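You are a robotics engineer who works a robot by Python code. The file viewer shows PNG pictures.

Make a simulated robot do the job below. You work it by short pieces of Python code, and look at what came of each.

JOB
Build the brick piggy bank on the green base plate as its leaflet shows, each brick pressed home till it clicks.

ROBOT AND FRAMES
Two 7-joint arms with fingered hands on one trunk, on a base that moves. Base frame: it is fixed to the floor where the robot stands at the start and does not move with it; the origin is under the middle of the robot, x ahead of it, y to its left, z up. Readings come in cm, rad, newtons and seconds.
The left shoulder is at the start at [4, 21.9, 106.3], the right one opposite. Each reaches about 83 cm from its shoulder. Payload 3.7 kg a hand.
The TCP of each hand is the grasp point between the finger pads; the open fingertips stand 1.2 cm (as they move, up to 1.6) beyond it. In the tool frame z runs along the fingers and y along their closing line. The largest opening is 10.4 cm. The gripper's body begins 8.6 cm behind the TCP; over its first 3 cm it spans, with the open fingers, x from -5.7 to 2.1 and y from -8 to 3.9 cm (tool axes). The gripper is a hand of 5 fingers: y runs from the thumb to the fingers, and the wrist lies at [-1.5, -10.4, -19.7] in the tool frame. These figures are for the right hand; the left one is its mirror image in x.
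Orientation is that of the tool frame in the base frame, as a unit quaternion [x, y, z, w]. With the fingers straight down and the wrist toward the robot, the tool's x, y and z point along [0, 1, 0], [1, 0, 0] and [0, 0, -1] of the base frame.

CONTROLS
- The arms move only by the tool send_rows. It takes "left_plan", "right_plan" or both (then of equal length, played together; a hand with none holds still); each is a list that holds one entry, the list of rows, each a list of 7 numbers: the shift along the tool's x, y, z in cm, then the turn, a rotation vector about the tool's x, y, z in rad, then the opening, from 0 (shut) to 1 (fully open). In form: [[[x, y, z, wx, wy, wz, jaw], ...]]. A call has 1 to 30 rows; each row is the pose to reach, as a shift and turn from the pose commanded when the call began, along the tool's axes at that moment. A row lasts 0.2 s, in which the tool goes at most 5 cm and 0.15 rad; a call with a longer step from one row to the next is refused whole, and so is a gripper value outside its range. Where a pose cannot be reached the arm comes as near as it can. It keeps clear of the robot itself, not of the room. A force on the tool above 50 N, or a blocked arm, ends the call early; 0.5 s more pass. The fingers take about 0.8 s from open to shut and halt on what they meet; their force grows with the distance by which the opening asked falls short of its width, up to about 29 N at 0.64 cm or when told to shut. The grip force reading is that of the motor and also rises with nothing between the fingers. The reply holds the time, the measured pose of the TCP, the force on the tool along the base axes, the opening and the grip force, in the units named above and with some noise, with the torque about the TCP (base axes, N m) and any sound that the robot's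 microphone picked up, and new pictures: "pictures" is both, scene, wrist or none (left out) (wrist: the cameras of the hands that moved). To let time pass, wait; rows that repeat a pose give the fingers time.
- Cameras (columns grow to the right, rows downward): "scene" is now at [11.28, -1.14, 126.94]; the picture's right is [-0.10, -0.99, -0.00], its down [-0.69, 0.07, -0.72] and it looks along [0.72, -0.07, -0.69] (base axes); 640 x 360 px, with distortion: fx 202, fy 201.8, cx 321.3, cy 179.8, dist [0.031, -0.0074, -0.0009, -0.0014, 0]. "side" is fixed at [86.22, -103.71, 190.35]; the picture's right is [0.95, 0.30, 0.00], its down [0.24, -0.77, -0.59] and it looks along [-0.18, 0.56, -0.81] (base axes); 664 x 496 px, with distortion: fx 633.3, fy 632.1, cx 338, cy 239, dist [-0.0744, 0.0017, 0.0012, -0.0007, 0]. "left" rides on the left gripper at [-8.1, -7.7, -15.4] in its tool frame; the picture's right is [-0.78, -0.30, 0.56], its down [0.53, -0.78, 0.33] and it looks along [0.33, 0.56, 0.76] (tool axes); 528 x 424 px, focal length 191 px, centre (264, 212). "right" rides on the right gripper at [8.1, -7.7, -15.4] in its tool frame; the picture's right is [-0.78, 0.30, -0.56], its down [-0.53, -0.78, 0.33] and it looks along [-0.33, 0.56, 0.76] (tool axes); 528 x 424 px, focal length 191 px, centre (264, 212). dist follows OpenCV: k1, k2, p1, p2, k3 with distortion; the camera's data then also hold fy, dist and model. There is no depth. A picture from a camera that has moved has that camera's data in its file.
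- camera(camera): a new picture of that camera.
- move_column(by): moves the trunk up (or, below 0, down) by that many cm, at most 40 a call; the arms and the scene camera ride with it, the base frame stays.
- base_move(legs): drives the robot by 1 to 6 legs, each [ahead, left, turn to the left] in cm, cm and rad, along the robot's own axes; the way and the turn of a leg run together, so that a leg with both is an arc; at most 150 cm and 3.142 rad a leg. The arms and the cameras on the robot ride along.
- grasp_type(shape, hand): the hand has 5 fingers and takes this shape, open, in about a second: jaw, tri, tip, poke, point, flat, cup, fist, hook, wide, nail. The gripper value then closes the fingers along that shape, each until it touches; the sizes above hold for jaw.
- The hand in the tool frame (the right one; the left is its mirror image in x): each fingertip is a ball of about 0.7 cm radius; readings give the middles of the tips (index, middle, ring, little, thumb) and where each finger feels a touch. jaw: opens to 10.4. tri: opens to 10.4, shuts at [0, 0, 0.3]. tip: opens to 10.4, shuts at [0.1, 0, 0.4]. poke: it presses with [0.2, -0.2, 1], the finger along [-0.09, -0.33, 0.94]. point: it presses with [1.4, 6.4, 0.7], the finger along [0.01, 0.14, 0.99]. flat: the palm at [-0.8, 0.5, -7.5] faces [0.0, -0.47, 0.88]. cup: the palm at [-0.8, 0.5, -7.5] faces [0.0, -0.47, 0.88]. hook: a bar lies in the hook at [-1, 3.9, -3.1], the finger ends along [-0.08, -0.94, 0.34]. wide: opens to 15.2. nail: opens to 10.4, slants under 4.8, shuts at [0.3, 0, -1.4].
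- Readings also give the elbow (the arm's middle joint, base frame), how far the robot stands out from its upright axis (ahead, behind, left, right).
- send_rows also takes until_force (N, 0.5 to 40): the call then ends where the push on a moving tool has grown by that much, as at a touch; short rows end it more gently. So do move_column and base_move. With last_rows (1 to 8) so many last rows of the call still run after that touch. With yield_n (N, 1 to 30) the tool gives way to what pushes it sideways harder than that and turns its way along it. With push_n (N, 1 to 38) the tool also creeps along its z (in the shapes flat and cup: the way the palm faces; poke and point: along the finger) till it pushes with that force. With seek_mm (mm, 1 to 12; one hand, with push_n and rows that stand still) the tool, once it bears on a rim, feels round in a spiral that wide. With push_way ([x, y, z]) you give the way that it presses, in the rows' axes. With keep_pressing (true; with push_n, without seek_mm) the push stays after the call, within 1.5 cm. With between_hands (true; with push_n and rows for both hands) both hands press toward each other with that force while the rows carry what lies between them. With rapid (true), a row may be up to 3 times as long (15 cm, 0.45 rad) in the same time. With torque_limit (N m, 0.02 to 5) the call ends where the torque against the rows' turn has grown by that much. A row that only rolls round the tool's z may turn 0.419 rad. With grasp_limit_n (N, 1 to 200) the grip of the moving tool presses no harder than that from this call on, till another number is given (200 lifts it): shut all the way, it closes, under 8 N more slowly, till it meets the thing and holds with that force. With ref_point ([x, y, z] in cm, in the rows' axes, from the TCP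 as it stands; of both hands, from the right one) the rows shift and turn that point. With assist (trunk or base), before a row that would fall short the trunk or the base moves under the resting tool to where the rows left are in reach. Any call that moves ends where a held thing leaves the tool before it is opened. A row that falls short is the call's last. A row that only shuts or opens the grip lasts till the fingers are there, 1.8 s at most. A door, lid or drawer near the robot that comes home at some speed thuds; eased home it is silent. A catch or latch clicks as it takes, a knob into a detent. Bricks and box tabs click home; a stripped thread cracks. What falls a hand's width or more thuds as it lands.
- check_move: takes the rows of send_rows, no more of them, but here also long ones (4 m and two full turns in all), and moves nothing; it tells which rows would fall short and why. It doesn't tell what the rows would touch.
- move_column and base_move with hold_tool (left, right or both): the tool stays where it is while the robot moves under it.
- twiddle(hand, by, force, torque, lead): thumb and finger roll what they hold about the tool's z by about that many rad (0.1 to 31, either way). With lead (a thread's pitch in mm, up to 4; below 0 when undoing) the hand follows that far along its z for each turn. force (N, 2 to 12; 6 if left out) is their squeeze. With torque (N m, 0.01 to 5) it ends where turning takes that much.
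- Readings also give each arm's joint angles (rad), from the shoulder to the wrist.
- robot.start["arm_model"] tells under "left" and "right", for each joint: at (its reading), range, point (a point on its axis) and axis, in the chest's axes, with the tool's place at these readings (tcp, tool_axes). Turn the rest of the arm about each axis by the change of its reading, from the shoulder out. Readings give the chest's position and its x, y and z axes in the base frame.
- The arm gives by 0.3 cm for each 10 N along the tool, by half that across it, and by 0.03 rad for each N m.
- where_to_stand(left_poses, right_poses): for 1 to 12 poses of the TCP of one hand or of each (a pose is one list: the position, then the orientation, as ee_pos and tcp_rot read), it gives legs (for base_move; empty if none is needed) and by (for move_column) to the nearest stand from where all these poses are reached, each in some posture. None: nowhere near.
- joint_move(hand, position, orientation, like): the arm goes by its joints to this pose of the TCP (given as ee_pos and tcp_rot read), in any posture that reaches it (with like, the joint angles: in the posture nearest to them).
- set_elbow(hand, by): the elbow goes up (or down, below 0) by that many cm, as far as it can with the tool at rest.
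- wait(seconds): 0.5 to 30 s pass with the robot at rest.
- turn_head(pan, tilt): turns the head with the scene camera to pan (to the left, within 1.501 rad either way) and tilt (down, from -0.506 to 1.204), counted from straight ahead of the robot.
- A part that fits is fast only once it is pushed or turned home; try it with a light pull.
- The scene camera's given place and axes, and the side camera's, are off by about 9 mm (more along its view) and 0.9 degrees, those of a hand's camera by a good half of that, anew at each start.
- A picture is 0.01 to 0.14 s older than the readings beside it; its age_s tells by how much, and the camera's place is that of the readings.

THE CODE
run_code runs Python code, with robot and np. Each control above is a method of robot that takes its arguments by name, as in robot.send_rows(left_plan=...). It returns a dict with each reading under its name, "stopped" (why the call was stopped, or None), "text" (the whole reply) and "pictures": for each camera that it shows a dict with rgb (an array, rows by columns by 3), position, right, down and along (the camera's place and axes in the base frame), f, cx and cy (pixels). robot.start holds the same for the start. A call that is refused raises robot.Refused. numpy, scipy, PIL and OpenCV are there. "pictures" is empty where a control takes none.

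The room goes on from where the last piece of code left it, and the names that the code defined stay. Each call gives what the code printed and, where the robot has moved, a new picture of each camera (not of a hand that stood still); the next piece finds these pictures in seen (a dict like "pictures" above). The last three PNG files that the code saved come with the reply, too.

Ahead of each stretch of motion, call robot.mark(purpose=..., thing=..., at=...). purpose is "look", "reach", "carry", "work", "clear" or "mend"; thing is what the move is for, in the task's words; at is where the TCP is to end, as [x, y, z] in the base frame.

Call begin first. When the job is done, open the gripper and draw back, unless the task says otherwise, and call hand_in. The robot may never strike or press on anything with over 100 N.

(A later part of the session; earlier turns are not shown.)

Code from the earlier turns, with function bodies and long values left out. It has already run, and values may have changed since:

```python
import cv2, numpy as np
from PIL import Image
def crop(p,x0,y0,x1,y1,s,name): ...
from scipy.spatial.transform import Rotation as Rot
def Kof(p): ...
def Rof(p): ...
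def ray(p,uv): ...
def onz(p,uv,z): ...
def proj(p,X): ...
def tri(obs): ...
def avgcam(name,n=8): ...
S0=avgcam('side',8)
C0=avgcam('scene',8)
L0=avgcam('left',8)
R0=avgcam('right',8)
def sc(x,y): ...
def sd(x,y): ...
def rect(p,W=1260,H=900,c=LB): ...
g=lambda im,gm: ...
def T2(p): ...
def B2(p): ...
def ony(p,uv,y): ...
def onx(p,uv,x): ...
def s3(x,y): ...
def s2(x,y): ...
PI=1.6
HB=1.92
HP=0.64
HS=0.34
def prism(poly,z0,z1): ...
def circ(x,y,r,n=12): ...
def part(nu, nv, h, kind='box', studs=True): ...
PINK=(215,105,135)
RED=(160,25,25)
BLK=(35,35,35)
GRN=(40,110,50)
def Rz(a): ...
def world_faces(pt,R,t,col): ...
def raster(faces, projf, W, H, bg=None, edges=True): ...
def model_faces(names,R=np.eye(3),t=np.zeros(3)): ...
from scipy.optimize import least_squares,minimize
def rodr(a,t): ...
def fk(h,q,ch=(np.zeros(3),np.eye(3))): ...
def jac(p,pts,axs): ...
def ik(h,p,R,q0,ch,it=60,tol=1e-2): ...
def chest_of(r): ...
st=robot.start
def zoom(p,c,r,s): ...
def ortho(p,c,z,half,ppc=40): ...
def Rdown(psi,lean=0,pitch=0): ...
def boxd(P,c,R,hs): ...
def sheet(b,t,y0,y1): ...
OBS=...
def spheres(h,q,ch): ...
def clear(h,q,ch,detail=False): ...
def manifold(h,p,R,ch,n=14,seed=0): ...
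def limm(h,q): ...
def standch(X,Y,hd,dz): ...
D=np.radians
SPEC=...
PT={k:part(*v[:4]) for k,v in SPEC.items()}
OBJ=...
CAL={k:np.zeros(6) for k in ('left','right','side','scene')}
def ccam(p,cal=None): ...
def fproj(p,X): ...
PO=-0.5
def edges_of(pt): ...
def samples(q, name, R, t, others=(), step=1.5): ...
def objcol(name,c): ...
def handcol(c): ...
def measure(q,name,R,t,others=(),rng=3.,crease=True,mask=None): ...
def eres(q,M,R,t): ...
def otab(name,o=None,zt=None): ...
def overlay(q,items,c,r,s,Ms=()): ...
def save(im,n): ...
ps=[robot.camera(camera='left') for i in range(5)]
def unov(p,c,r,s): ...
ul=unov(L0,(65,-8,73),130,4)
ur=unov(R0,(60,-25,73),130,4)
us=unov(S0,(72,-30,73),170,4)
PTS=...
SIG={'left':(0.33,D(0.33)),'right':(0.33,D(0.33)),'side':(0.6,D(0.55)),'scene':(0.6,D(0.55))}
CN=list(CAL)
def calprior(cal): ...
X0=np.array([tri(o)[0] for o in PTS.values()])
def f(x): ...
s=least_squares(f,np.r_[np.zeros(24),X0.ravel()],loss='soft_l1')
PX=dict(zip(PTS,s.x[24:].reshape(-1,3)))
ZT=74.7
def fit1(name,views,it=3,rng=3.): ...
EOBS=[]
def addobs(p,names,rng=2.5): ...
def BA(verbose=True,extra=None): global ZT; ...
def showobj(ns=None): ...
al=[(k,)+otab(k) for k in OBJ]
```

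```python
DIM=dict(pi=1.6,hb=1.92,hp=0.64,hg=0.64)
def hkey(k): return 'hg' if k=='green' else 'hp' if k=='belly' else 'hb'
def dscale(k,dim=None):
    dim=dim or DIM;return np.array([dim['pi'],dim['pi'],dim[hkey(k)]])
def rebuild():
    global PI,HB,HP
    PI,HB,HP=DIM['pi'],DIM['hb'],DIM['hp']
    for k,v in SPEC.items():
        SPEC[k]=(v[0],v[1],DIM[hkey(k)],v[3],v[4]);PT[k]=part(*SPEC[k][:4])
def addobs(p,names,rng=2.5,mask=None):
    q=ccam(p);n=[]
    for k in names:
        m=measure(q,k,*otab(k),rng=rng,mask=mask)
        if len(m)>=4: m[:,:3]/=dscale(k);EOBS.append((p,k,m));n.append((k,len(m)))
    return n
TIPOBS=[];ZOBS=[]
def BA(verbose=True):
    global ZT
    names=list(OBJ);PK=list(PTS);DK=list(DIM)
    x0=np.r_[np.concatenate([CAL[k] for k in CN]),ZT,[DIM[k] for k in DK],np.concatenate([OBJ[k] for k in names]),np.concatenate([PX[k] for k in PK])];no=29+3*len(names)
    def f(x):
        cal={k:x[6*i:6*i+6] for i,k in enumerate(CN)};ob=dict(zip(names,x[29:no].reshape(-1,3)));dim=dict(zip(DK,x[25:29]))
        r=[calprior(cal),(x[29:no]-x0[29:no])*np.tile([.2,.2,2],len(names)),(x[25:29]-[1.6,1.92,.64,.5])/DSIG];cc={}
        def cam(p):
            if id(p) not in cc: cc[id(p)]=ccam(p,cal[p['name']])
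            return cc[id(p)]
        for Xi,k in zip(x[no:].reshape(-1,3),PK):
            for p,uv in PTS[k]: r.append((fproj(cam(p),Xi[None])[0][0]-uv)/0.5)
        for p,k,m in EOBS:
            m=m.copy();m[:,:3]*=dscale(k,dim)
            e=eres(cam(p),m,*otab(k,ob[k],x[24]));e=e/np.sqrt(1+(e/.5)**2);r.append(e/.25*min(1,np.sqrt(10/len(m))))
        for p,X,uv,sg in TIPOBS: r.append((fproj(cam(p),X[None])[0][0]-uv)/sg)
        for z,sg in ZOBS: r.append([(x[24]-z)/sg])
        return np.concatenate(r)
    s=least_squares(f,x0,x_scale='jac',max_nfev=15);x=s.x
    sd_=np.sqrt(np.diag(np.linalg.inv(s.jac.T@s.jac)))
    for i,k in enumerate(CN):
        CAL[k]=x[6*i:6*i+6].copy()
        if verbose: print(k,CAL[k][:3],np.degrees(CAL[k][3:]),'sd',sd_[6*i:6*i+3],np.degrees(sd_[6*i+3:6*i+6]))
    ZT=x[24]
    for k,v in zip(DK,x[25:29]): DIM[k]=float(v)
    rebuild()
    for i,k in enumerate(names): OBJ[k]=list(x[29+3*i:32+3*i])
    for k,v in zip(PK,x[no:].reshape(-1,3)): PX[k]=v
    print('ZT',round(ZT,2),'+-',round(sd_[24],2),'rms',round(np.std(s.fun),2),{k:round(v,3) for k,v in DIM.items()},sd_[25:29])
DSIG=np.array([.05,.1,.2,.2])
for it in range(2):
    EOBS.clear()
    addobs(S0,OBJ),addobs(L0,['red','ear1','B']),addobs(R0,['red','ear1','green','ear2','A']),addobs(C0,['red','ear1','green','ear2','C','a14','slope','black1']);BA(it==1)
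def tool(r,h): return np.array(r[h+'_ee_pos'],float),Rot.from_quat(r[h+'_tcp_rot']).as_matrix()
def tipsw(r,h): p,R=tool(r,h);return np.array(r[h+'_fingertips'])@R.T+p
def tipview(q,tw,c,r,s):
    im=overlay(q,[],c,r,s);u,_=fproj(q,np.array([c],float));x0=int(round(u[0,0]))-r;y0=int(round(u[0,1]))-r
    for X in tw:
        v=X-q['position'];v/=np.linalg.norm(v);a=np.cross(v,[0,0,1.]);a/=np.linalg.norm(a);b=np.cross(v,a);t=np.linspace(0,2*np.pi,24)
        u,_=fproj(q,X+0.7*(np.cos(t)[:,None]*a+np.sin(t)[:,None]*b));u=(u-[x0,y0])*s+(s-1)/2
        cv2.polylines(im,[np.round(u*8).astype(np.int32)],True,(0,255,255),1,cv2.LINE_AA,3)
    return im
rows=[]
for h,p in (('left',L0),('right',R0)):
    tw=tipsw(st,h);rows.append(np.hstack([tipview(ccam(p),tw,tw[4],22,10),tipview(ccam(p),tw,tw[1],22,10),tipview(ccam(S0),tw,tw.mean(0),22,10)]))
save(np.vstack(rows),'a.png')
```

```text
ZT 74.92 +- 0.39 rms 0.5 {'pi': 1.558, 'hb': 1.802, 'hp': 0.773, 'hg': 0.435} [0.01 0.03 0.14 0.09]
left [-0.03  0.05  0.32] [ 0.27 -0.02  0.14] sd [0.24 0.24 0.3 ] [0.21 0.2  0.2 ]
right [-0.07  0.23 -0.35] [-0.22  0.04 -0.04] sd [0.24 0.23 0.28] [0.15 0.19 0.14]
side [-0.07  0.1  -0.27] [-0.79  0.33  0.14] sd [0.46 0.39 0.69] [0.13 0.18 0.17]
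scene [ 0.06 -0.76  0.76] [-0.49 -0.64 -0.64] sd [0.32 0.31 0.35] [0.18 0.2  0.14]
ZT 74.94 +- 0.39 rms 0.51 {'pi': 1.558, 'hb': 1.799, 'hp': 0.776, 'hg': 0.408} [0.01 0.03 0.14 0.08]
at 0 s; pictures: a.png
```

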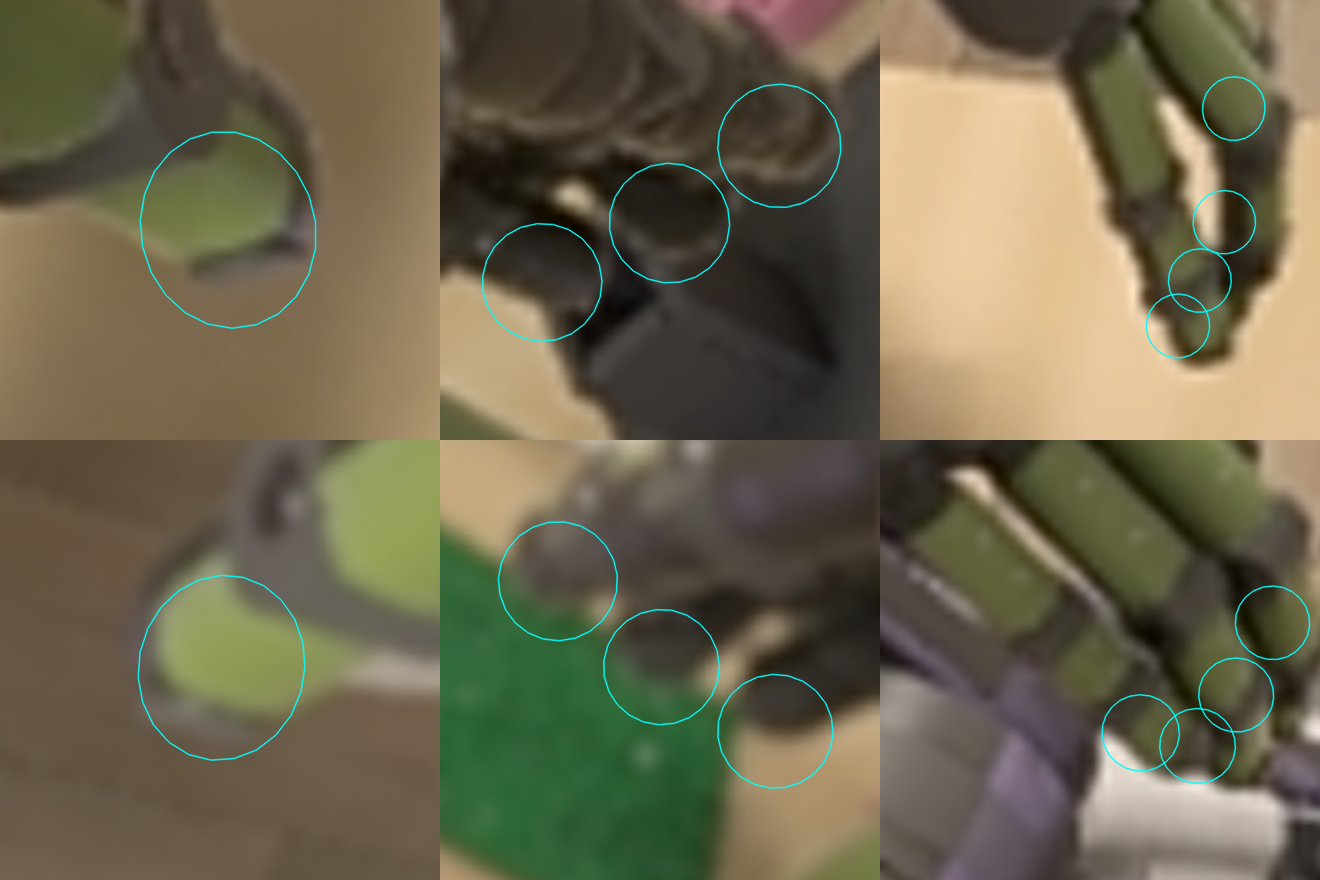

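```python
from scipy.interpolate import CubicSpline,PchipInterpolator
from scipy.spatial.transform import Slerp
def reobs():
    global OBS
    b=T2(PX['lBL']);t=T2(PX['lTL']);b2=T2(PX['lBR']);t2=T2(PX['lTR']);f=T2(PX['fsTL']);S=ccam(S0)
    be=T2(onz(S,sd(915,600),ZT))[0];fe=T2(onz(S,sd(20,840),ZT))[0];xb=(b[0]+b2[0])/2;xt=(t[0]+t2[0])/2
    OBS.update(leaf=sheet((xb,ZT+.2),(xt,t[2]),t2[1],t[1]),fs=sheet((f[0]-xt+xb,ZT+.2),(f[0],f[2]),-100,f[1]),foot=(np.array([xb+9.6,(t[1]+t2[1])/2,ZT+.2]),np.eye(3),np.array([9.6,21,.3])),
      strut=sheet((xb+17.5,ZT+.3),(xb+11.3,ZT+19.5),t2[1]+4,t[1]-4),post=(np.array([79.3,9.5,ZT+3.5]),np.eye(3),np.array([2,2,3.6])),wall=(np.array([be+2.3+50,0,100]),np.eye(3),np.array([50,300,100.])),table=(np.array([(be+fe)/2,-50,ZT-2]),np.eye(3),np.array([(be-fe)/2,83,2.])))
    print('edge',fe,'back',be,'leaf',xb,xt,t,t2,'fs',f)
reobs()
ST=dict(robot.start);LOG=[]
def upd(r,show=None):
    ST.update({k:v for k,v in r.items() if k not in('pictures',)});LOG.append({k:v for k,v in r.items() if k!='pictures'})
    for h in show or ():
        p,R=tool(ST,h);print(h,'p',p,'psi',round(np.degrees(np.arctan2(R[1,1],R[0,1])),1),'z',R[:,2],'w',ST[h+'_width'],'g',ST[h+'_grip_force'],'F',ST[h+'_ft_force'],'T',ST[h+'_ft_torque'],'\n   q',ST[h+'_joint angles'],'elb',ST[h+'_elbow'])
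    ex=[l for l in r['text'].split('\n') if not any(l.startswith(k) for k in ('left_ee','right_ee','left_tcp','right_tcp','left_ft','right_ft','left_w','right_w','left_grip','right_grip','left_sh','right_sh','left_fingertips','right_fingertips','left_j','right_j','left_el','right_el','chest','head','stands','trunk','robot x'))]
    print('stopped:',r['stopped'],'|',' | '.join(ex));return r
def path(h,wps,v=3.5,w=0.12,n=None,start=None,j0=None):
    # wps: list of (p,R,jaw) ; smooth path through them, eased at both ends
    p0,R0_=start or tool(ST,h);j0=JAW[h] if j0 is None else j0
    Ps=np.array([p0]+[np.array(a[0],float) for a in wps]);Rs=[R0_]+[a[1] for a in wps];Js=np.array([j0]+[a[2] for a in wps])
    ang=np.array([Rot.from_matrix(Rs[i].T@Rs[i+1]).magnitude() for i in range(len(wps))])
    d=np.maximum(np.maximum(np.linalg.norm(np.diff(Ps,axis=0),axis=1)/v,ang/w),1e-3);s=np.r_[0,np.cumsum(d)]
    sp=PchipInterpolator(s,Ps);sl=Slerp(s,Rot.from_matrix(Rs));ss=np.linspace(0,s[-1],400)
    pp=sp(ss);rr=sl(ss);c=np.r_[0,np.cumsum(np.maximum(np.maximum(np.linalg.norm(np.diff(pp,axis=0),axis=1)/v,(rr[:-1].inv()*rr[1:]).magnitude()/w),1e-9))]
    N=n or max(2,int(np.ceil(c[-1]+1.5)));wt=np.ones(N)
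    if N>=5: wt[[0,-1]]=.45;wt[[1,-2]]=.8
    u=np.interp(np.cumsum(wt)/wt.sum()*c[-1],c,ss);u[-1]=s[-1]
    return [(sp(t),sl(t).as_matrix(),float(np.interp(t,s,Js))) for t in u]
def rows_of(h,poses):
    p0,R0_=tool(ST,h)
    return [[float(x) for x in np.r_[R0_.T@(p-p0),Rot.from_matrix(R0_.T@R).as_rotvec(),np.clip(j,0,1)]] for p,R,j in poses]
def sim(h,poses,q=None,ch=None,every=2,show=True):
    q=np.array(ST[h+'_joint angles']) if q is None else q;ch=ch or chest_of(ST);worst={}
    for i,(p,R,j) in enumerate(poses):
        q,e=ik(h,p,R,q,ch)
        if e>0.1 and show: print('  row',i,'short',round(e,1))
        for k,v in clear(h,q,ch,True).items():
            if k not in worst or v[0]<worst[k][0]: worst[k]=(v[0],v[1],i)
    if show: print(h,len(poses),'rows; end q',q,'elbow',fk(h,q,ch)[2][3],worst)
    return q
JAW=dict(left=1.,right=1.)
def send(L=None,R=None,**kw):
    a={}
    if L: a['left_plan']=[rows_of('left',L)]
    if R: a['right_plan']=[rows_of('right',R)]
    r=robot.send_rows(**a,**kw)
    if L: JAW['left']=L[-1][2]
    if R: JAW['right']=R[-1][2]
    return upd(r,[h for h,x in(('left',L),('right',R)) if x])
def chk(L=None,R=None):
    a={}
    if L: a['left_plan']=[rows_of('left',L)]
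    if R: a['right_plan']=[rows_of('right',R)]
    print(robot.check_move(**a)['text'])
def shot(name,n=4):
    p=avgcam(name,n);p['name']=name
    if name in('left','right'): p['tool']=tool(ST,name);p['tips']=np.array(ST[name+'_fingertips'])
    return p
def jw(w): return w/10.4
showobj(['red'])
Rr=Rdown(OBJ['red'][2]-np.pi/2);pr=np.r_[OBJ['red'][:2],ZT+1.65]+0.6*Rr[:,0]
PR=path('right',[(pr+[-2,-3,12],Rdown(OBJ['red'][2]-D(80)),jw(7)),(pr+[0,0,5],Rr,jw(6))])
PLf=path('left',[((58,7,102),Rdown(D(-33)),jw(7))],n=len(PR))
sim('right',PR);sim('left',PLf);chk(PLf,PR)
```

```text
edge 42.73958200897823 back 99.58608570086125 leaf 65.22723164855157 80.19648582096404 [ 79.86 -11.34 101.34] [ 80.53 -53.2  101.25] fs [ 93.57 -57.04 101.41]
red [ 52.04 -13.6 ] 38.5
  row 8 short 3.0
  row 9 short 7.4
  row 10 short 10.6
  row 11 short 12.4
right 12 rows; end q [-1.15  2.57  1.02  1.73  1.28 -1.49  2.3 ] elbow [ 29.6  -37.64 116.54] {}
left 12 rows; end q [ 1.4   0.3  -0.72  1.4   1.   -1.68  0.23] elbow [ 34.57  30.02 102.67] {}
right hand would fall short: row 9, 10, 11, 12 (row 9: joint 1, 2 at its end (1 is at the shoulder); short by 2.0 cm and 0.052 rad; another posture of the arm reaches the last pose; with assist the robot looks for a place from which the rows are in reach)
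left fingertips at the last pose, as now bent (base frame): [[62.5, 3.4, 101.8], [63.5, 4.8, 101.7], [64.5, 6.1, 102.1], [65.0, 7.6, 104.0], [53.0, 10.3, 101.9]]
right fingertips at the last pose, as now bent (base frame): [[56.6, -17.4, 81.5], [55.3, -18.5, 81.4], [54.0, -19.5, 81.8], [52.7, -20.3, 83.7], [48.8, -8.6, 81.6]]
at 0 s; pictures: scene, side
```

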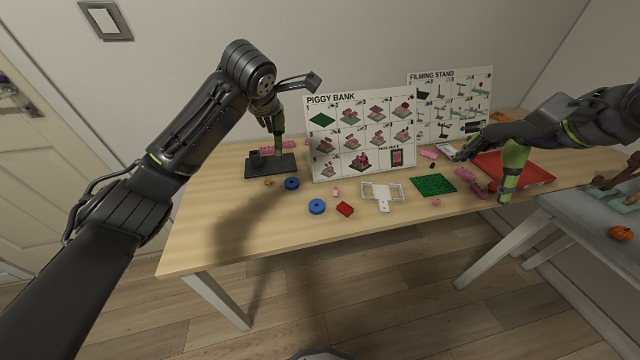

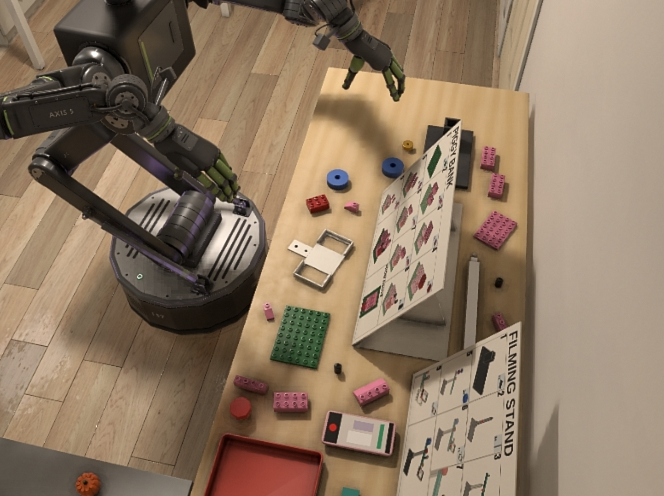

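```python
def listm(h,p,R,ch,n=40,top=12):
    qs=manifold(h,np.array(p,float),R,ch,n);qs=sorted(qs,key=lambda q:-min(clear(h,q,ch),20*limm(h,q)))[:top]
    for q in sorted(qs,key=lambda q:q[0]): print('  ',q,'elb',fk(h,q,ch)[2][3],'lim',round(limm(h,q),2),clear(h,q,ch,True))
    return qs
print('red');listm('right',pr,Rr,chest_of(ST))
CH=standch(39,-25,-45,17)
print('place');listm('right',[60,-51,79],Rdown(D(5)),CH)
print('a14 place');listm('right',[58,-50,79],Rdown(D(-85)),CH)
print('slope');listm('right',[77,-55,76.6],Rdown(D(45)),CH,top=6)
print('a14');listm('right',[54.3,-61,76.6],Rdown(D(0)),CH,top=6)
```

```text
red
   [ 0.5  -0.4  -0.11  1.63 -0.89 -1.74  0.79] elb [19.62 -9.19 81.64] lim 0.0 {'table': (7.0, 19), 'self': (-3.3, 3)}
   [ 0.5  -0.4  -0.11  1.63 -0.89 -1.74  0.79] elb [19.62 -9.19 81.64] lim 0.0 {'table': (7.0, 19), 'self': (-3.3, 3)}
   [ 0.5  -0.4  -0.11  1.63 -0.89 -1.74  0.79] elb [19.62 -9.19 81.64] lim 0.0 {'table': (7.0, 19), 'self': (-3.3, 3)}
   [ 0.5  -0.4  -0.11  1.63 -0.89 -1.74  0.79] elb [19.62 -9.19 81.64] lim 0.0 {'table': (7.0, 19), 'self': (-3.3, 3)}
   [ 0.5  -0.4  -0.11  1.63 -0.89 -1.74  0.79] elb [19.62 -9.19 81.64] lim 0.0 {'table': (7.0, 19), 'self': (-3.3, 3)}
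   [ 0.5  -0.4  -0.11  1.63 -0.89 -1.74  0.79] elb [19.62 -9.19 81.64] lim 0.0 {'table': (7.0, 19), 'self': (-3.3, 3)}
   [ 0.5  -0.4  -0.11  1.63 -0.89 -1.74  0.79] elb [19.62 -9.19 81.64] lim 0.0 {'table': (7.0, 19), 'self': (-3.3, 3)}
   [ 0.5  -0.4  -0.11  1.62  2.25  1.74 -2.35] elb [19.63 -9.19 81.65] lim 0.0 {'table': (7.0, 19), 'self': (-3.3, 3)}
   [ 0.51 -0.32 -0.19  1.63  2.34  1.81 -2.29] elb [ 20.4  -11.51  81.07] lim 0.08 {'table': (7.1, 19), 'self': (-2.1, 3)}
   [ 0.53 -0.23 -0.28  1.63 -0.69 -1.88  0.93] elb [ 21.28 -14.03  80.76] lim 0.13 {'table': (7.1, 18), 'self': (-0.6, 3)}
   [ 0.54 -0.2  -0.31  1.63 -0.66 -1.9   0.95] elb [ 21.58 -14.83  80.74] lim 0.11 {'table': (7.1, 18), 'self': (-0.1, 3)}
   [ 1.93  0.14 -2.43  1.62 -1.74  1.2  -0.76] elb [ 34.13 -24.91 116.02] lim 0.14 {'table': (7.1, 18)}
place
   [-0.24 -0.1  -0.    2.1   0.36 -1.41 -0.79] elb [ 28.36 -34.38  92.19] lim 0.3 {'self': (1.1, 5)}
   [-0.23  0.01 -0.07  2.1   0.4  -1.36 -0.68] elb [ 26.35 -36.99  92.01] lim 0.41 {'self': (3.7, 3)}
   [-0.17  0.34 -0.31  2.1   0.48 -1.21 -0.33] elb [ 21.79 -46.16  93.38] lim 0.41 {}
   [-0.12  0.46 -0.41  2.1   0.5  -1.14 -0.21] elb [ 20.92 -49.64  94.56] lim 0.41 {}
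   [ 0.15  0.77 -0.82  2.1  -2.65  0.95 -2.94] elb [ 21.07 -59.55  99.95] lim 0.06 {}
   [ 0.17  0.78 -0.85  2.1   0.49 -0.94  0.23] elb [ 21.21 -60.16 100.41] lim 0.41 {}
   [ 0.37  0.87 -1.11  2.1   0.45 -0.86  0.43] elb [ 22.67 -63.75 103.47] lim 0.41 {}
   [ 0.46  0.9  -1.21  2.1   0.43 -0.83  0.51] elb [ 23.37 -64.89 104.61] lim 0.41 {}
   [ 0.54  0.91 -1.31  2.1   0.41 -0.81  0.58] elb [ 24.09 -65.87 105.7 ] lim 0.41 {}
   [ 0.62  0.92 -1.4   2.1   0.39 -0.79  0.64] elb [ 24.78 -66.68 106.68] lim 0.41 {}
   [ 0.68  0.93 -1.48  2.1  -2.77  0.77 -2.44] elb [ 25.4  -67.28 107.46] lim 0.09 {}
   [ 1.24  0.83 -2.16  2.1   0.12 -0.67  1.28] elb [ 32.62 -70.84 115.  ] lim 0.4 {}
a14 place
   [-0.31 -0.16 -0.48  2.05 -0.87 -1.54  1.08] elb [ 28.21 -30.81  93.09] lim 0.24 {'self': (-4.2, 8)}
   [-0.23 -0.01 -0.59  2.05 -0.77 -1.67  1.2 ] elb [ 27.3  -35.67  92.06] lim 0.34 {'self': (-1.1, 8)}
   [-0.21  0.01 -0.6   2.05  2.39  1.69 -1.92] elb [ 27.26 -36.36  91.97] lim 0.32 {'self': (-0.7, 8)}
   [-0.14  0.11 -0.69  2.05 -0.66 -1.77  1.33] elb [ 27.09 -40.18  91.75] lim 0.23 {'self': (1.6, 8)}
   [-0.07  0.18 -0.77  2.05  2.55  1.83 -1.73] elb [ 27.27 -43.03  91.86] lim 0.17 {'self': (3.3, 8)}
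   [ 0.04  0.28 -0.9   2.05 -0.46 -1.91  1.55] elb [ 27.95 -47.39  92.49] lim 0.09 {'self': (5.4, 10)}
   [ 0.1   0.32 -0.97  2.05 -0.39 -1.95  1.63] elb [ 28.53 -49.54  93.02] lim 0.06 {'self': (5.6, 10)}
   [ 0.19  0.37 -1.06  2.05  2.84  1.98 -1.41] elb [ 29.42 -52.06  93.86] lim 0.02 {'self': (6.0, 10)}
   [ 0.21  0.38 -1.08  2.05  2.86  1.99 -1.38] elb [ 29.69 -52.71  94.12] lim 0.0 {'self': (6.1, 10)}
   [ 0.77  0.48 -1.69  2.05 -2.86  1.99 -0.77] elb [ 37.96 -62.9  102.31] lim 0.0 {'self': (7.5, 13)}
   [ 1.06  0.4  -2.01  2.05  0.54 -1.87  2.66] elb [ 43.62 -64.87 108.07] lim 0.14 {'self': (7.4, 14)}
   [ 1.55 -0.03 -2.57  2.05 -2.19  1.39  0.03] elb [ 56.35 -58.7  121.09] lim 0.0 {'self': (7.3, 13)}
slope
   [ 0.51  0.01 -0.3   1.13  0.77 -1.4  -1.24] elb [ 44.04 -51.13  96.69] lim 0.42 {'leaf': (6.1, 20), 'fs': (3.6, 18), 'table': (7.1, 19), 'self': (3.8, 3)}
   [ 0.6   0.19 -0.64  1.14  1.05 -1.23 -1.11] elb [ 42.3  -56.14  98.44] lim 0.59 {'leaf': (6.1, 20), 'fs': (3.6, 18), 'table': (7.1, 19), 'self': (7.3, 3)}
   [ 0.61  0.2  -0.65  1.13  1.06 -1.22 -1.1 ] elb [ 42.29 -56.34  98.57] lim 0.6 {'leaf': (6.1, 20), 'fs': (3.6, 18), 'table': (7.1, 19), 'self': (7.4, 3)}
   [ 0.76  0.33 -1.02  1.13  1.35 -1.02 -1.02] elb [ 42.   -60.84 102.  ] lim 0.73 {'leaf': (6.1, 20), 'fs': (3.6, 18), 'table': (7.1, 19)}
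   [ 0.8   0.35 -1.1   1.13  1.41 -0.98 -1.01] elb [ 42.11 -61.6  102.83] lim 0.75 {'leaf': (6.1, 20), 'fs': (3.6, 18), 'table': (7.1, 19)}
   [ 0.92  0.39 -1.35  1.13  1.6  -0.85 -1.  ] elb [ 42.8  -63.55 105.52] lim 0.79 {'leaf': (6.1, 20), 'fs': (3.6, 18), 'table': (7.1, 19)}
a14
   [-0.21  0.6  -0.16  1.96  0.78 -1.   -0.41] elb [ 16.63 -51.59  97.14] lim 0.56 {'table': (7.1, 19)}
   [-0.14  0.8  -0.37  1.96  0.79 -0.84 -0.21] elb [ 15.43 -56.72 100.78] lim 0.56 {'table': (7.1, 19)}
   [ 0.15  1.06 -0.83  1.96  0.72 -0.61  0.15] elb [ 16.5  -63.52 106.91] lim 0.56 {'table': (7.1, 19)}
   [ 0.42  1.14 -1.19  1.96  0.61 -0.51  0.39] elb [ 18.14 -66.26 109.97] lim 0.56 {'table': (7.1, 19)}
   [ 0.54  1.15 -1.33  1.96  0.56 -0.48  0.48] elb [ 18.88 -67.11 111.04] lim 0.56 {'table': (7.1, 19)}
   [ 1.2   1.1  -2.15  1.96  0.09 -0.37  1.19] elb [ 24.26 -70.65 116.59] lim 0.42 {'table': (7.1, 19)}
at 0 s; pictures: none, as the robot has not moved
```

```python
for b in [(12,-2,-0.45,17),(10,2,-0.55,17),(14,-1,-0.684,17)]:
    ch=(np.array([b[0],b[1],106.24+b[3]]),Rz(b[2]));print(b);listm('right',pr,Rr,ch,top=7)
print('a14 place +95');listm('right',[58,-50,79],Rdown(D(95)),CH,top=7)
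print(robot.where_to_stand(left_poses=[list(np.r_[[100,-34,77],Rot.from_matrix(Rdown(D(-56))).as_quat()])])['text'])
```

```text
(12, -2, -0.45, 17)
   [ 0.46 -0.13 -1.14  1.34  2.86  1.65 -1.6 ] elb [ 21.91 -24.29  95.83] lim 0.0 {'table': (7.1, 18), 'self': (-0.4, 3)}
   [ 0.49 -0.12 -1.18  1.34 -0.24 -1.66  1.57] elb [ 22.37 -24.9   96.13] lim 0.28 {'table': (7.1, 18), 'self': (-0.1, 3)}
   [ 0.57 -0.09 -1.29  1.34 -0.12 -1.68  1.67] elb [ 23.91 -26.56  97.27] lim 0.31 {'table': (7.1, 18), 'self': (1.1, 3)}
   [ 0.62 -0.08 -1.34  1.34 -0.06 -1.68  1.71] elb [ 24.7  -27.34  97.94] lim 0.32 {'table': (7.1, 18), 'self': (1.6, 3)}
   [ 0.86 -0.07 -1.65  1.34 -2.86  1.65 -1.17] elb [ 29.13 -29.97 102.56] lim 0.0 {'table': (7.0, 19), 'self': (4.2, 3)}
   [ 1.11 -0.13 -1.98  1.34  0.62 -1.53  2.23] elb [ 33.46 -30.02 108.78] lim 0.27 {'table': (7.1, 18), 'self': (5.7, 3)}
   [ 1.46 -0.4  -2.49  1.34 -2.01  1.16 -0.61] elb [ 37.47 -23.48 118.72] lim 0.0 {'table': (7.0, 19), 'self': (5.1, 3)}
(10, 2, -0.55, 17)
   [ 0.56 -0.16 -1.19  1.22 -0.18 -1.55  1.5 ] elb [ 20.18 -21.88  97.53] lim 0.25 {'table': (7.1, 18), 'self': (-0.1, 3)}
   [ 0.67 -0.12 -1.33  1.22 -0.03 -1.56  1.62] elb [ 21.79 -23.95  99.11] lim 0.28 {'table': (7.1, 18), 'self': (1.5, 3)}
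   [ 0.69 -0.12 -1.36  1.22  0.01 -1.56  1.64] elb [ 22.14 -24.34  99.5 ] lim 0.28 {'table': (7.1, 18), 'self': (1.8, 3)}
   [ 0.88 -0.1  -1.63  1.22 -2.86  1.53 -1.3 ] elb [ 25.24 -26.67 103.3 ] lim 0.0 {'table': (7.0, 19), 'self': (3.9, 3)}
   [ 0.94 -0.11 -1.72  1.22 -2.77  1.51 -1.23] elb [ 26.27 -27.1  104.77] lim 0.09 {'table': (7.1, 18), 'self': (4.5, 3)}
   [ 1.12 -0.16 -1.98  1.23  0.62 -1.41  2.09] elb [ 29.11 -27.16 109.27] lim 0.24 {'table': (7.1, 18), 'self': (5.5, 3)}
   [ 1.44 -0.4  -2.49  1.22 -2.03  1.09 -0.77] elb [ 33.11 -21.85 118.06] lim 0.0 {'table': (7.0, 19), 'self': (5.0, 3)}
(14, -1, -0.684, 17)
   [ 0.49 -0.23 -1.31  1.26 -0.22 -1.58  1.51] elb [ 20.62 -22.61  96.82] lim 0.17 {'table': (7.1, 19), 'self': (-2.3, 3)}
   [ 0.57 -0.22 -1.4   1.27 -0.12 -1.6   1.59] elb [ 21.76 -24.13  97.79] lim 0.18 {'table': (7.1, 18), 'self': (-1.3, 3)}
   [ 0.57 -0.22 -1.41  1.26 -0.12 -1.6   1.59] elb [ 21.85 -24.18  97.85] lim 0.18 {'table': (7.1, 18), 'self': (-1.3, 3)}
   [ 0.6  -0.21 -1.44  1.26 -0.08 -1.6   1.62] elb [ 22.26 -24.66  98.24] lim 0.19 {'table': (7.1, 18), 'self': (-0.9, 3)}
   [ 0.86 -0.22 -1.75  1.26 -2.86  1.57 -1.25] elb [ 26.53 -27.9  103.06] lim 0.0 {'table': (7.0, 19), 'self': (2.0, 3)}
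   [ 0.98 -0.25 -1.9   1.26 -2.69  1.52 -1.13] elb [ 28.57 -28.45 105.93] lim 0.15 {'table': (7.1, 18), 'self': (3.1, 3)}
   [ 0.98 -0.25 -1.91  1.26  0.46 -1.52  2.02] elb [ 28.66 -28.47 106.06] lim 0.15 {'table': (7.1, 18), 'self': (3.1, 3)}
a14 place +95
   [ 0.42  0.53 -0.77  1.69 -1.82  1.66  1.56] elb [ 31.08 -59.93  98.4 ] lim 0.35 {}
   [ 0.67  0.68 -1.15  1.69  1.54 -1.39 -1.54] elb [ 31.85 -65.1  103.58] lim 0.61 {}
   [ 0.84  0.72 -1.39  1.69  1.65 -1.25 -1.54] elb [ 33.05 -67.24 106.76] lim 0.76 {}
   [ 0.89  0.72 -1.46  1.69  1.69 -1.2  -1.55] elb [ 33.49 -67.76 107.71] lim 0.8 {}
   [ 1.27  0.68 -1.99  1.69  2.   -0.9  -1.64] elb [ 37.84 -69.99 114.83] lim 0.58 {}
   [ 1.49  0.55 -2.34  1.69 -0.81  0.7   1.31] elb [ 42.29 -69.58 119.84] lim 0.22 {}
   [ 1.53  0.52 -2.4   1.69 -0.73  0.67  1.25] elb [ 43.22 -69.29 120.73] lim 0.16 {}
legs: [[45.0, -37.5, 0.0]]
by: 0.0
at 0 s; pictures: scene, side
```

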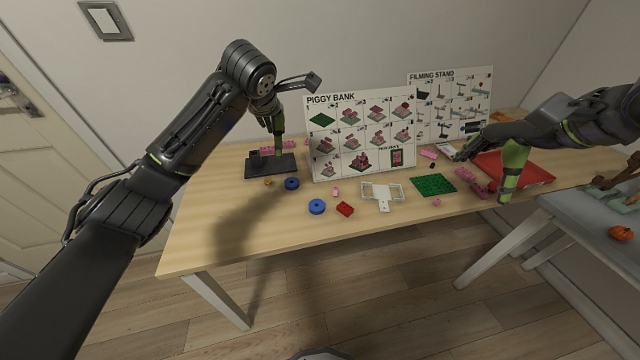

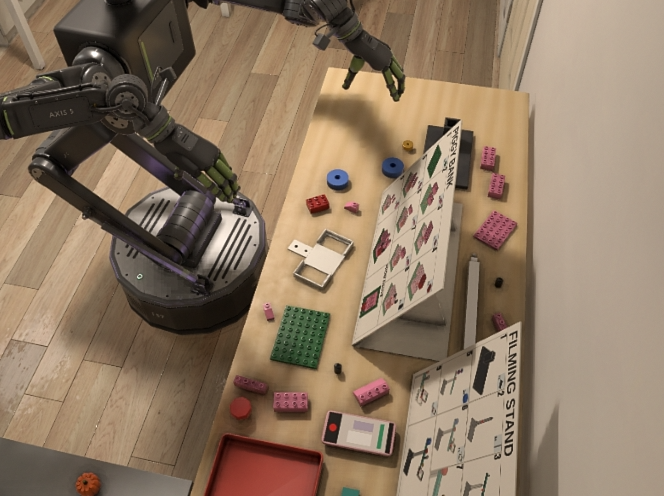

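```python
Rr=Rdown(OBJ['red'][2]);pr=np.r_[OBJ['red'][:2],ZT+1.65]+0.25*Rr[:,0]
ch=chest_of(ST);ch=(ch[0]+[0,0,17],ch[1])
qs=listm('right',pr+[0,0,8],Rr,ch,top=14)
def jsim(h,q1,ch,q0=None):
    q0=np.array(ST[h+'_joint angles']) if q0 is None else q0
    for t in np.linspace(0,1,7):
        q=q0+(q1-q0)*t;p,R,pts,_=fk(h,q,ch);print('   ',p,R[:,2],pts[3],clear(h,q,ch,True))
q1,e=ik('right',pr+[0,0,8],Rr,[0.9,0.5,-1.4,1.7,1.3,-1.1,-0.5],ch);print(q1,e);jsim('right',q1,ch)
```

```text
[ 0.36 -0.04  0.01  1.63  0.35 -1.47 -0.62] elb [ 17.05 -20.7   94.33] lim 0.37 {'self': (2.6, 3)}
   [ 0.36  0.08 -0.11  1.63  0.45 -1.42 -0.5 ] elb [ 17.17 -24.23  94.47] lim 0.49 {'self': (4.9, 3)}
   [ 0.37 -0.14  0.13  1.63  0.26 -1.5  -0.74] elb [ 17.13 -17.46  94.67] lim 0.26 {'self': (0.5, 3)}
   [ 0.37  0.15 -0.18  1.63  0.5  -1.39 -0.44] elb [ 17.33 -26.08  94.76] lim 0.55 {'self': (6.2, 3)}
   [ 0.45  0.37 -0.43  1.63  0.67 -1.25 -0.23] elb [ 18.55 -32.4   97.1 ] lim 0.76 {}
   [ 0.45  0.38 -0.45  1.63  0.68 -1.24 -0.21] elb [ 18.66 -32.82  97.34] lim 0.77 {}
   [ 0.45  0.38 -0.45  1.63  0.68 -1.24 -0.21] elb [ 18.67 -32.82  97.34] lim 0.77 {}
   [ 0.67  0.63 -0.88  1.63  0.85 -1.    0.06] elb [ 21.58 -39.2  103.33] lim 0.89 {}
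   [ 0.95  0.74 -1.3   1.63  0.95 -0.8   0.26] elb [ 24.41 -41.74 109.29] lim 0.89 {}
   [ 0.95  0.74 -1.3   1.63  0.95 -0.8   0.26] elb [ 24.42 -41.75 109.31] lim 0.89 {}
   [ 1.21  0.75 -1.68  1.63 -2.14  0.63 -2.71] elb [ 26.85 -42.07 114.48] lim 0.3 {}
   [ 1.5   0.68 -2.11  1.63  0.98 -0.42  0.71] elb [ 29.6  -40.45 120.43] lim 0.46 {}
   [ 1.66  0.58 -2.37  1.63  0.84 -0.28  1.02] elb [ 31.33 -38.04 124.23] lim 0.2 {}
   [ 1.71  0.53 -2.47  1.63  0.69 -0.22  1.25] elb [ 31.99 -36.7  125.7 ] lim 0.1 {}
[ 0.86  0.72 -1.17  1.63  0.93 -0.86  0.2 ] 0.0002782136797657616
    [ 36.82 -34.17 118.23] [ 0. -0. -1.] [  0.8  -50.12 137.33] {}
    [ 40.32 -36.9  114.19] [ 0.04  0.1  -0.99] [  2.59 -52.64 130.77] {}
    [ 43.69 -37.29 108.21] [ 0.04  0.16 -0.99] [  5.56 -53.52 124.29] {}
    [ 46.83 -34.74 101.31] [ 0.01  0.19 -0.98] [  9.5  -52.7  118.36] {}
    [ 49.4  -29.38  94.58] [-0.02  0.17 -0.99] [ 14.09 -50.27 113.42] {}
    [ 51.12 -21.93  88.86] [-0.04  0.1  -0.99] [ 18.92 -46.37 109.74] {}
    [ 51.88 -13.4   84.59] [ 0.  0. -1.] [ 23.57 -41.25 107.5 ] {}
at 0 s; pictures: none, as the robot has not moved
```

```python
robot.mark(purpose='reach',thing='red snout brick',at=[float(x) for x in pr])
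upd(robot.move_column(by=17))
upd(robot.grasp_type(shape='tri',hand='right'))
L1=shot('left');S1=shot('side');C1=shot('scene');R1=shot('right')
r=upd(robot.joint_move(hand='right',position=[float(x) for x in pr+[0,0,7]],orientation=[float(x) for x in Rot.from_matrix(Rr).as_quat()],like=[float(x) for x in q1]),['right','left'])
print(r['text'])
R2=shot('right')
save(overlay(ccam(R2),[(k,)+otab(k) for k in OBJ],pr,100,5),'a.png')
```

```text
stopped: None | clock: 2.7
stopped: None | clock: 3.6
right p [ 51.91 -13.49  83.61] psi 38.4 z [-0.  0. -1.] w 10.19 g 0.0 F [0.7, 0.3, -0.2] T [0.02, -0.01, -0.02] 
   q [0.817, 0.703, -1.136, 1.623, 0.902, -0.862, 0.187] elb [22.92, -40.72, 106.69]
left p [ 58.94   4.08 114.86] psi 0.0 z [-0.  0. -1.] w 10.37 g 0.1 F [-0.8, -0.3, 0.2] T [0.01, 0.0, -0.03] 
   q [1.368, 0.185, -0.86, 1.454, 0.653, -1.81, 0.833] elb [35.19, 26.27, 118.5]
stopped: None | clock: 7.5
clock: 7.5
left_ee_pos: [58.94, 4.08, 114.86]
left_tcp_rot: [0.707, 0.707, 0.0, -0.001]
left_ft_force: [-0.8, -0.3, 0.2]
left_ft_torque: [0.01, 0.0, -0.03]
left_width: 10.37
left_grip_force: 0.1
left_shape: jaw
left_fingertips: [[-0.6, 5.85, 0.32], [1.09, 5.92, 0.36], [2.78, 6.03, 0.0], [4.35, 5.71, -1.93], [0.0, -5.9, 0.19]]
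left_joint angles: [1.368, 0.185, -0.86, 1.454, 0.653, -1.81, 0.833]
left_elbow: [35.19, 26.27, 118.5]
right_ee_pos: [51.91, -13.49, 83.61]
right_tcp_rot: [0.435, 0.9, 0.001, -0.001]
right_ft_force: [0.7, 0.3, -0.2]
right_ft_torque: [0.02, -0.01, -0.02]
right_width: 10.19
right_grip_force: 0.0
right_shape: tri
right_fingertips: [[0.85, 5.76, 0.3], [-0.91, 5.89, 0.32], [-2.43, -0.63, -5.46], [-3.63, -0.76, -6.25], [0.06, -5.98, 0.19]]
right_joint angles: [0.817, 0.703, -1.136, 1.623, 0.902, -0.862, 0.187]
right_elbow: [22.92, -40.72, 106.69]
trunk travel left (down, up): [-47.0, 0.1]
robot x, y, heading: [-0.25, 0.19, -0.0]
stands out: [66.5, 28.8, 33.6, 48.8]
chest position: [0.49, -0.04, 123.25]
chest axes: [[1.0, 0.0, -0.0032], [0.0, 1.0, 0.0009], [0.0032, -0.0009, 1.0]]
head pan, tilt: [-0.103, 0.759]
at 7 s; pictures: scene, right, left, side, a.png
```

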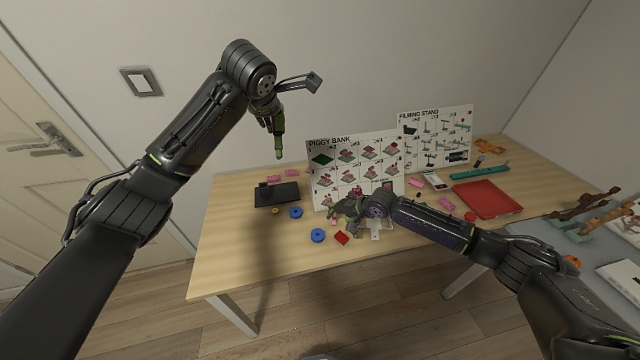

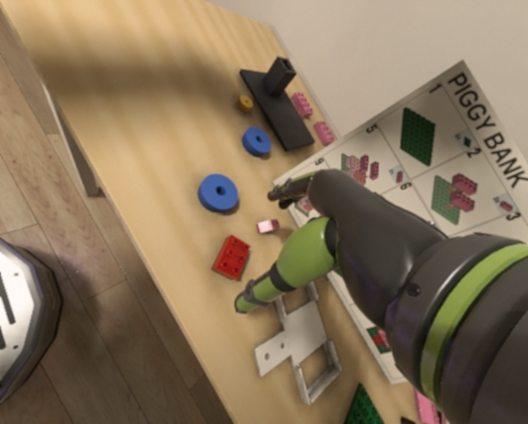

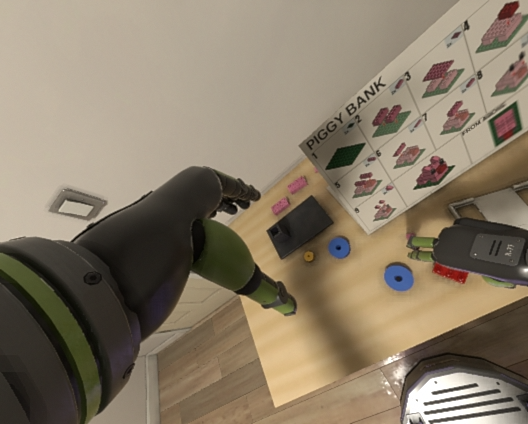

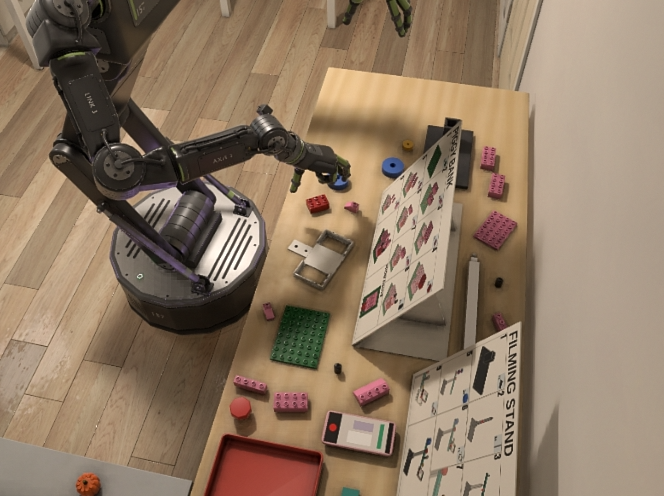

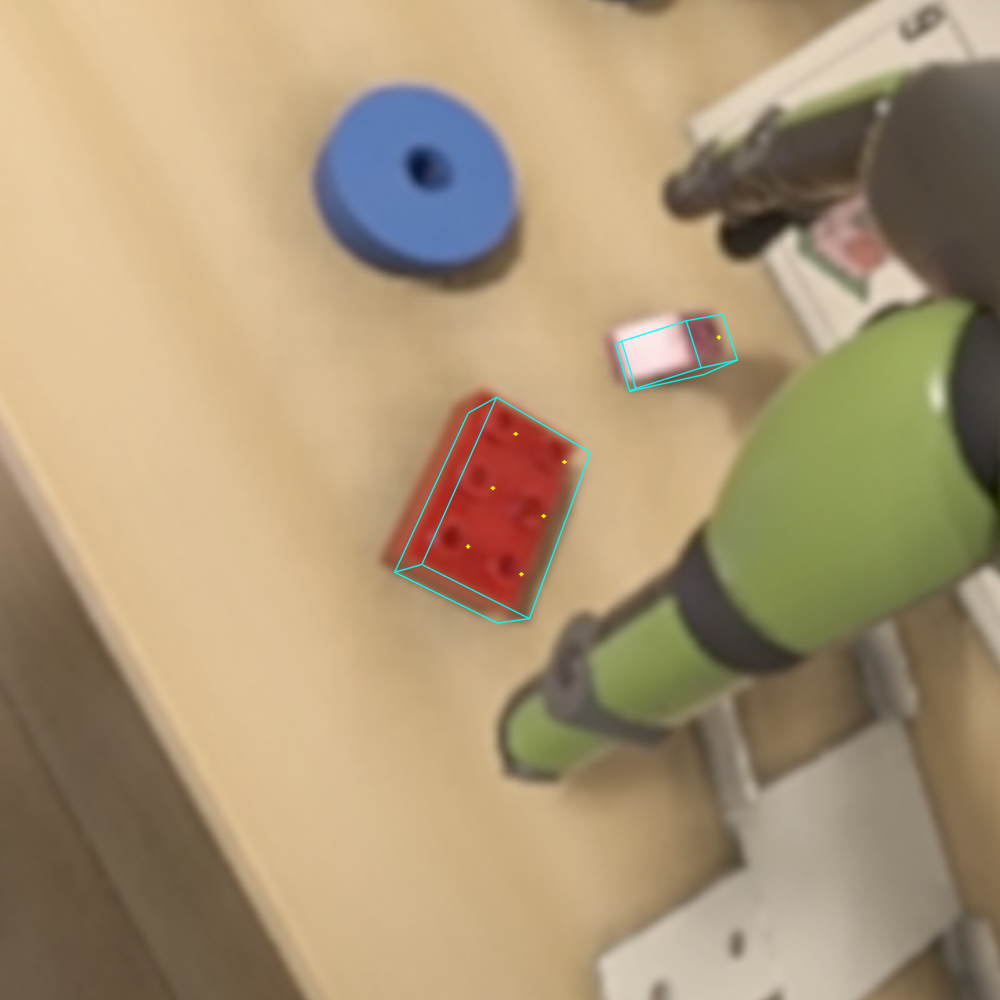

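```python
def addobs2(p,names,mask=None,rng=6.):
    # first align each object's outline in this picture alone, then store its edges
    q=ccam(p);n=[]
    for k in names:
        keep=list(OBJ[k]);r=fit1(k,[q],3,rng)
        m=measure(q,k,*otab(k),rng=2.,mask=mask) if r else []
        dd=np.array(OBJ[k])-keep;OBJ[k]=keep
        if len(m)>=4: m[:,:3]/=dscale(k);EOBS.append((p,k,m));n.append((k,len(m),np.round(dd,2).tolist()))
    return n
print(addobs2(R2,['red','ear1','A','B']));print(addobs2(R1,['red','ear1','green','A'],rng=3));print(addobs2(L1,['red','ear1','A','B'],rng=3))
BA();showobj(['red','ear1','green'])
save(overlay(ccam(R2),[(k,)+otab(k) for k in OBJ],pr,60,8,[m for p,k,m in EOBS if p is R2]),'a.png')
crop(L1,30,170,130,240,8,'b.png');crop(C1,100,50,200,120,8,'c.png')
```

```text
[('red', 71, [0.07, -0.07, -0.01]), ('ear1', 6, [-0.43, 0.25, 0.06]), ('A', 28, [-0.2, 0.13, -0.04]), ('B', 27, [-0.22, 0.18, 0.0])]
[('red', 29, [0.3, -0.02, 0.0]), ('ear1', 9, [0.35, -0.0, -0.08]), ('green', 50, [0.2, -0.36, 0.01]), ('A', 30, [0.38, -0.01, -0.03])]
[('red', 54, [0.26, -0.13, -0.01]), ('ear1', 22, [0.27, -0.14, -0.0]), ('A', 23, [0.35, 0.13, -0.01]), ('B', 25, [0.35, -0.02, -0.02])]
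left [-0.36 -0.52  0.99] [ 0.87 -0.19 -0.17] sd [0.17 0.13 0.22] [0.11 0.1  0.14]
right [-0.1   0.02  0.03] [-0.01  0.21 -0.03] sd [0.16 0.14 0.21] [0.12 0.08 0.12]
side [-0.16  0.63 -1.02] [-0.75  0.07  0.25] sd [0.4  0.32 0.34] [0.12 0.14 0.15]
scene [-0.01 -0.75  0.86] [-0.35 -0.46 -0.73] sd [0.2  0.27 0.24] [0.17 0.19 0.12]
ZT 74.04 +- 0.27 rms 0.55 {'pi': 1.577, 'hb': 1.798, 'hp': 0.751, 'hg': 0.383} [0.01 0.03 0.14 0.08]
red [ 52.55 -13.49] 38.3
ear1 [ 60.54 -11.72] 169.4
green [ 60.48 -47.7 ] -84.7
at 7 s; pictures: a.png, b.png, c.png
```

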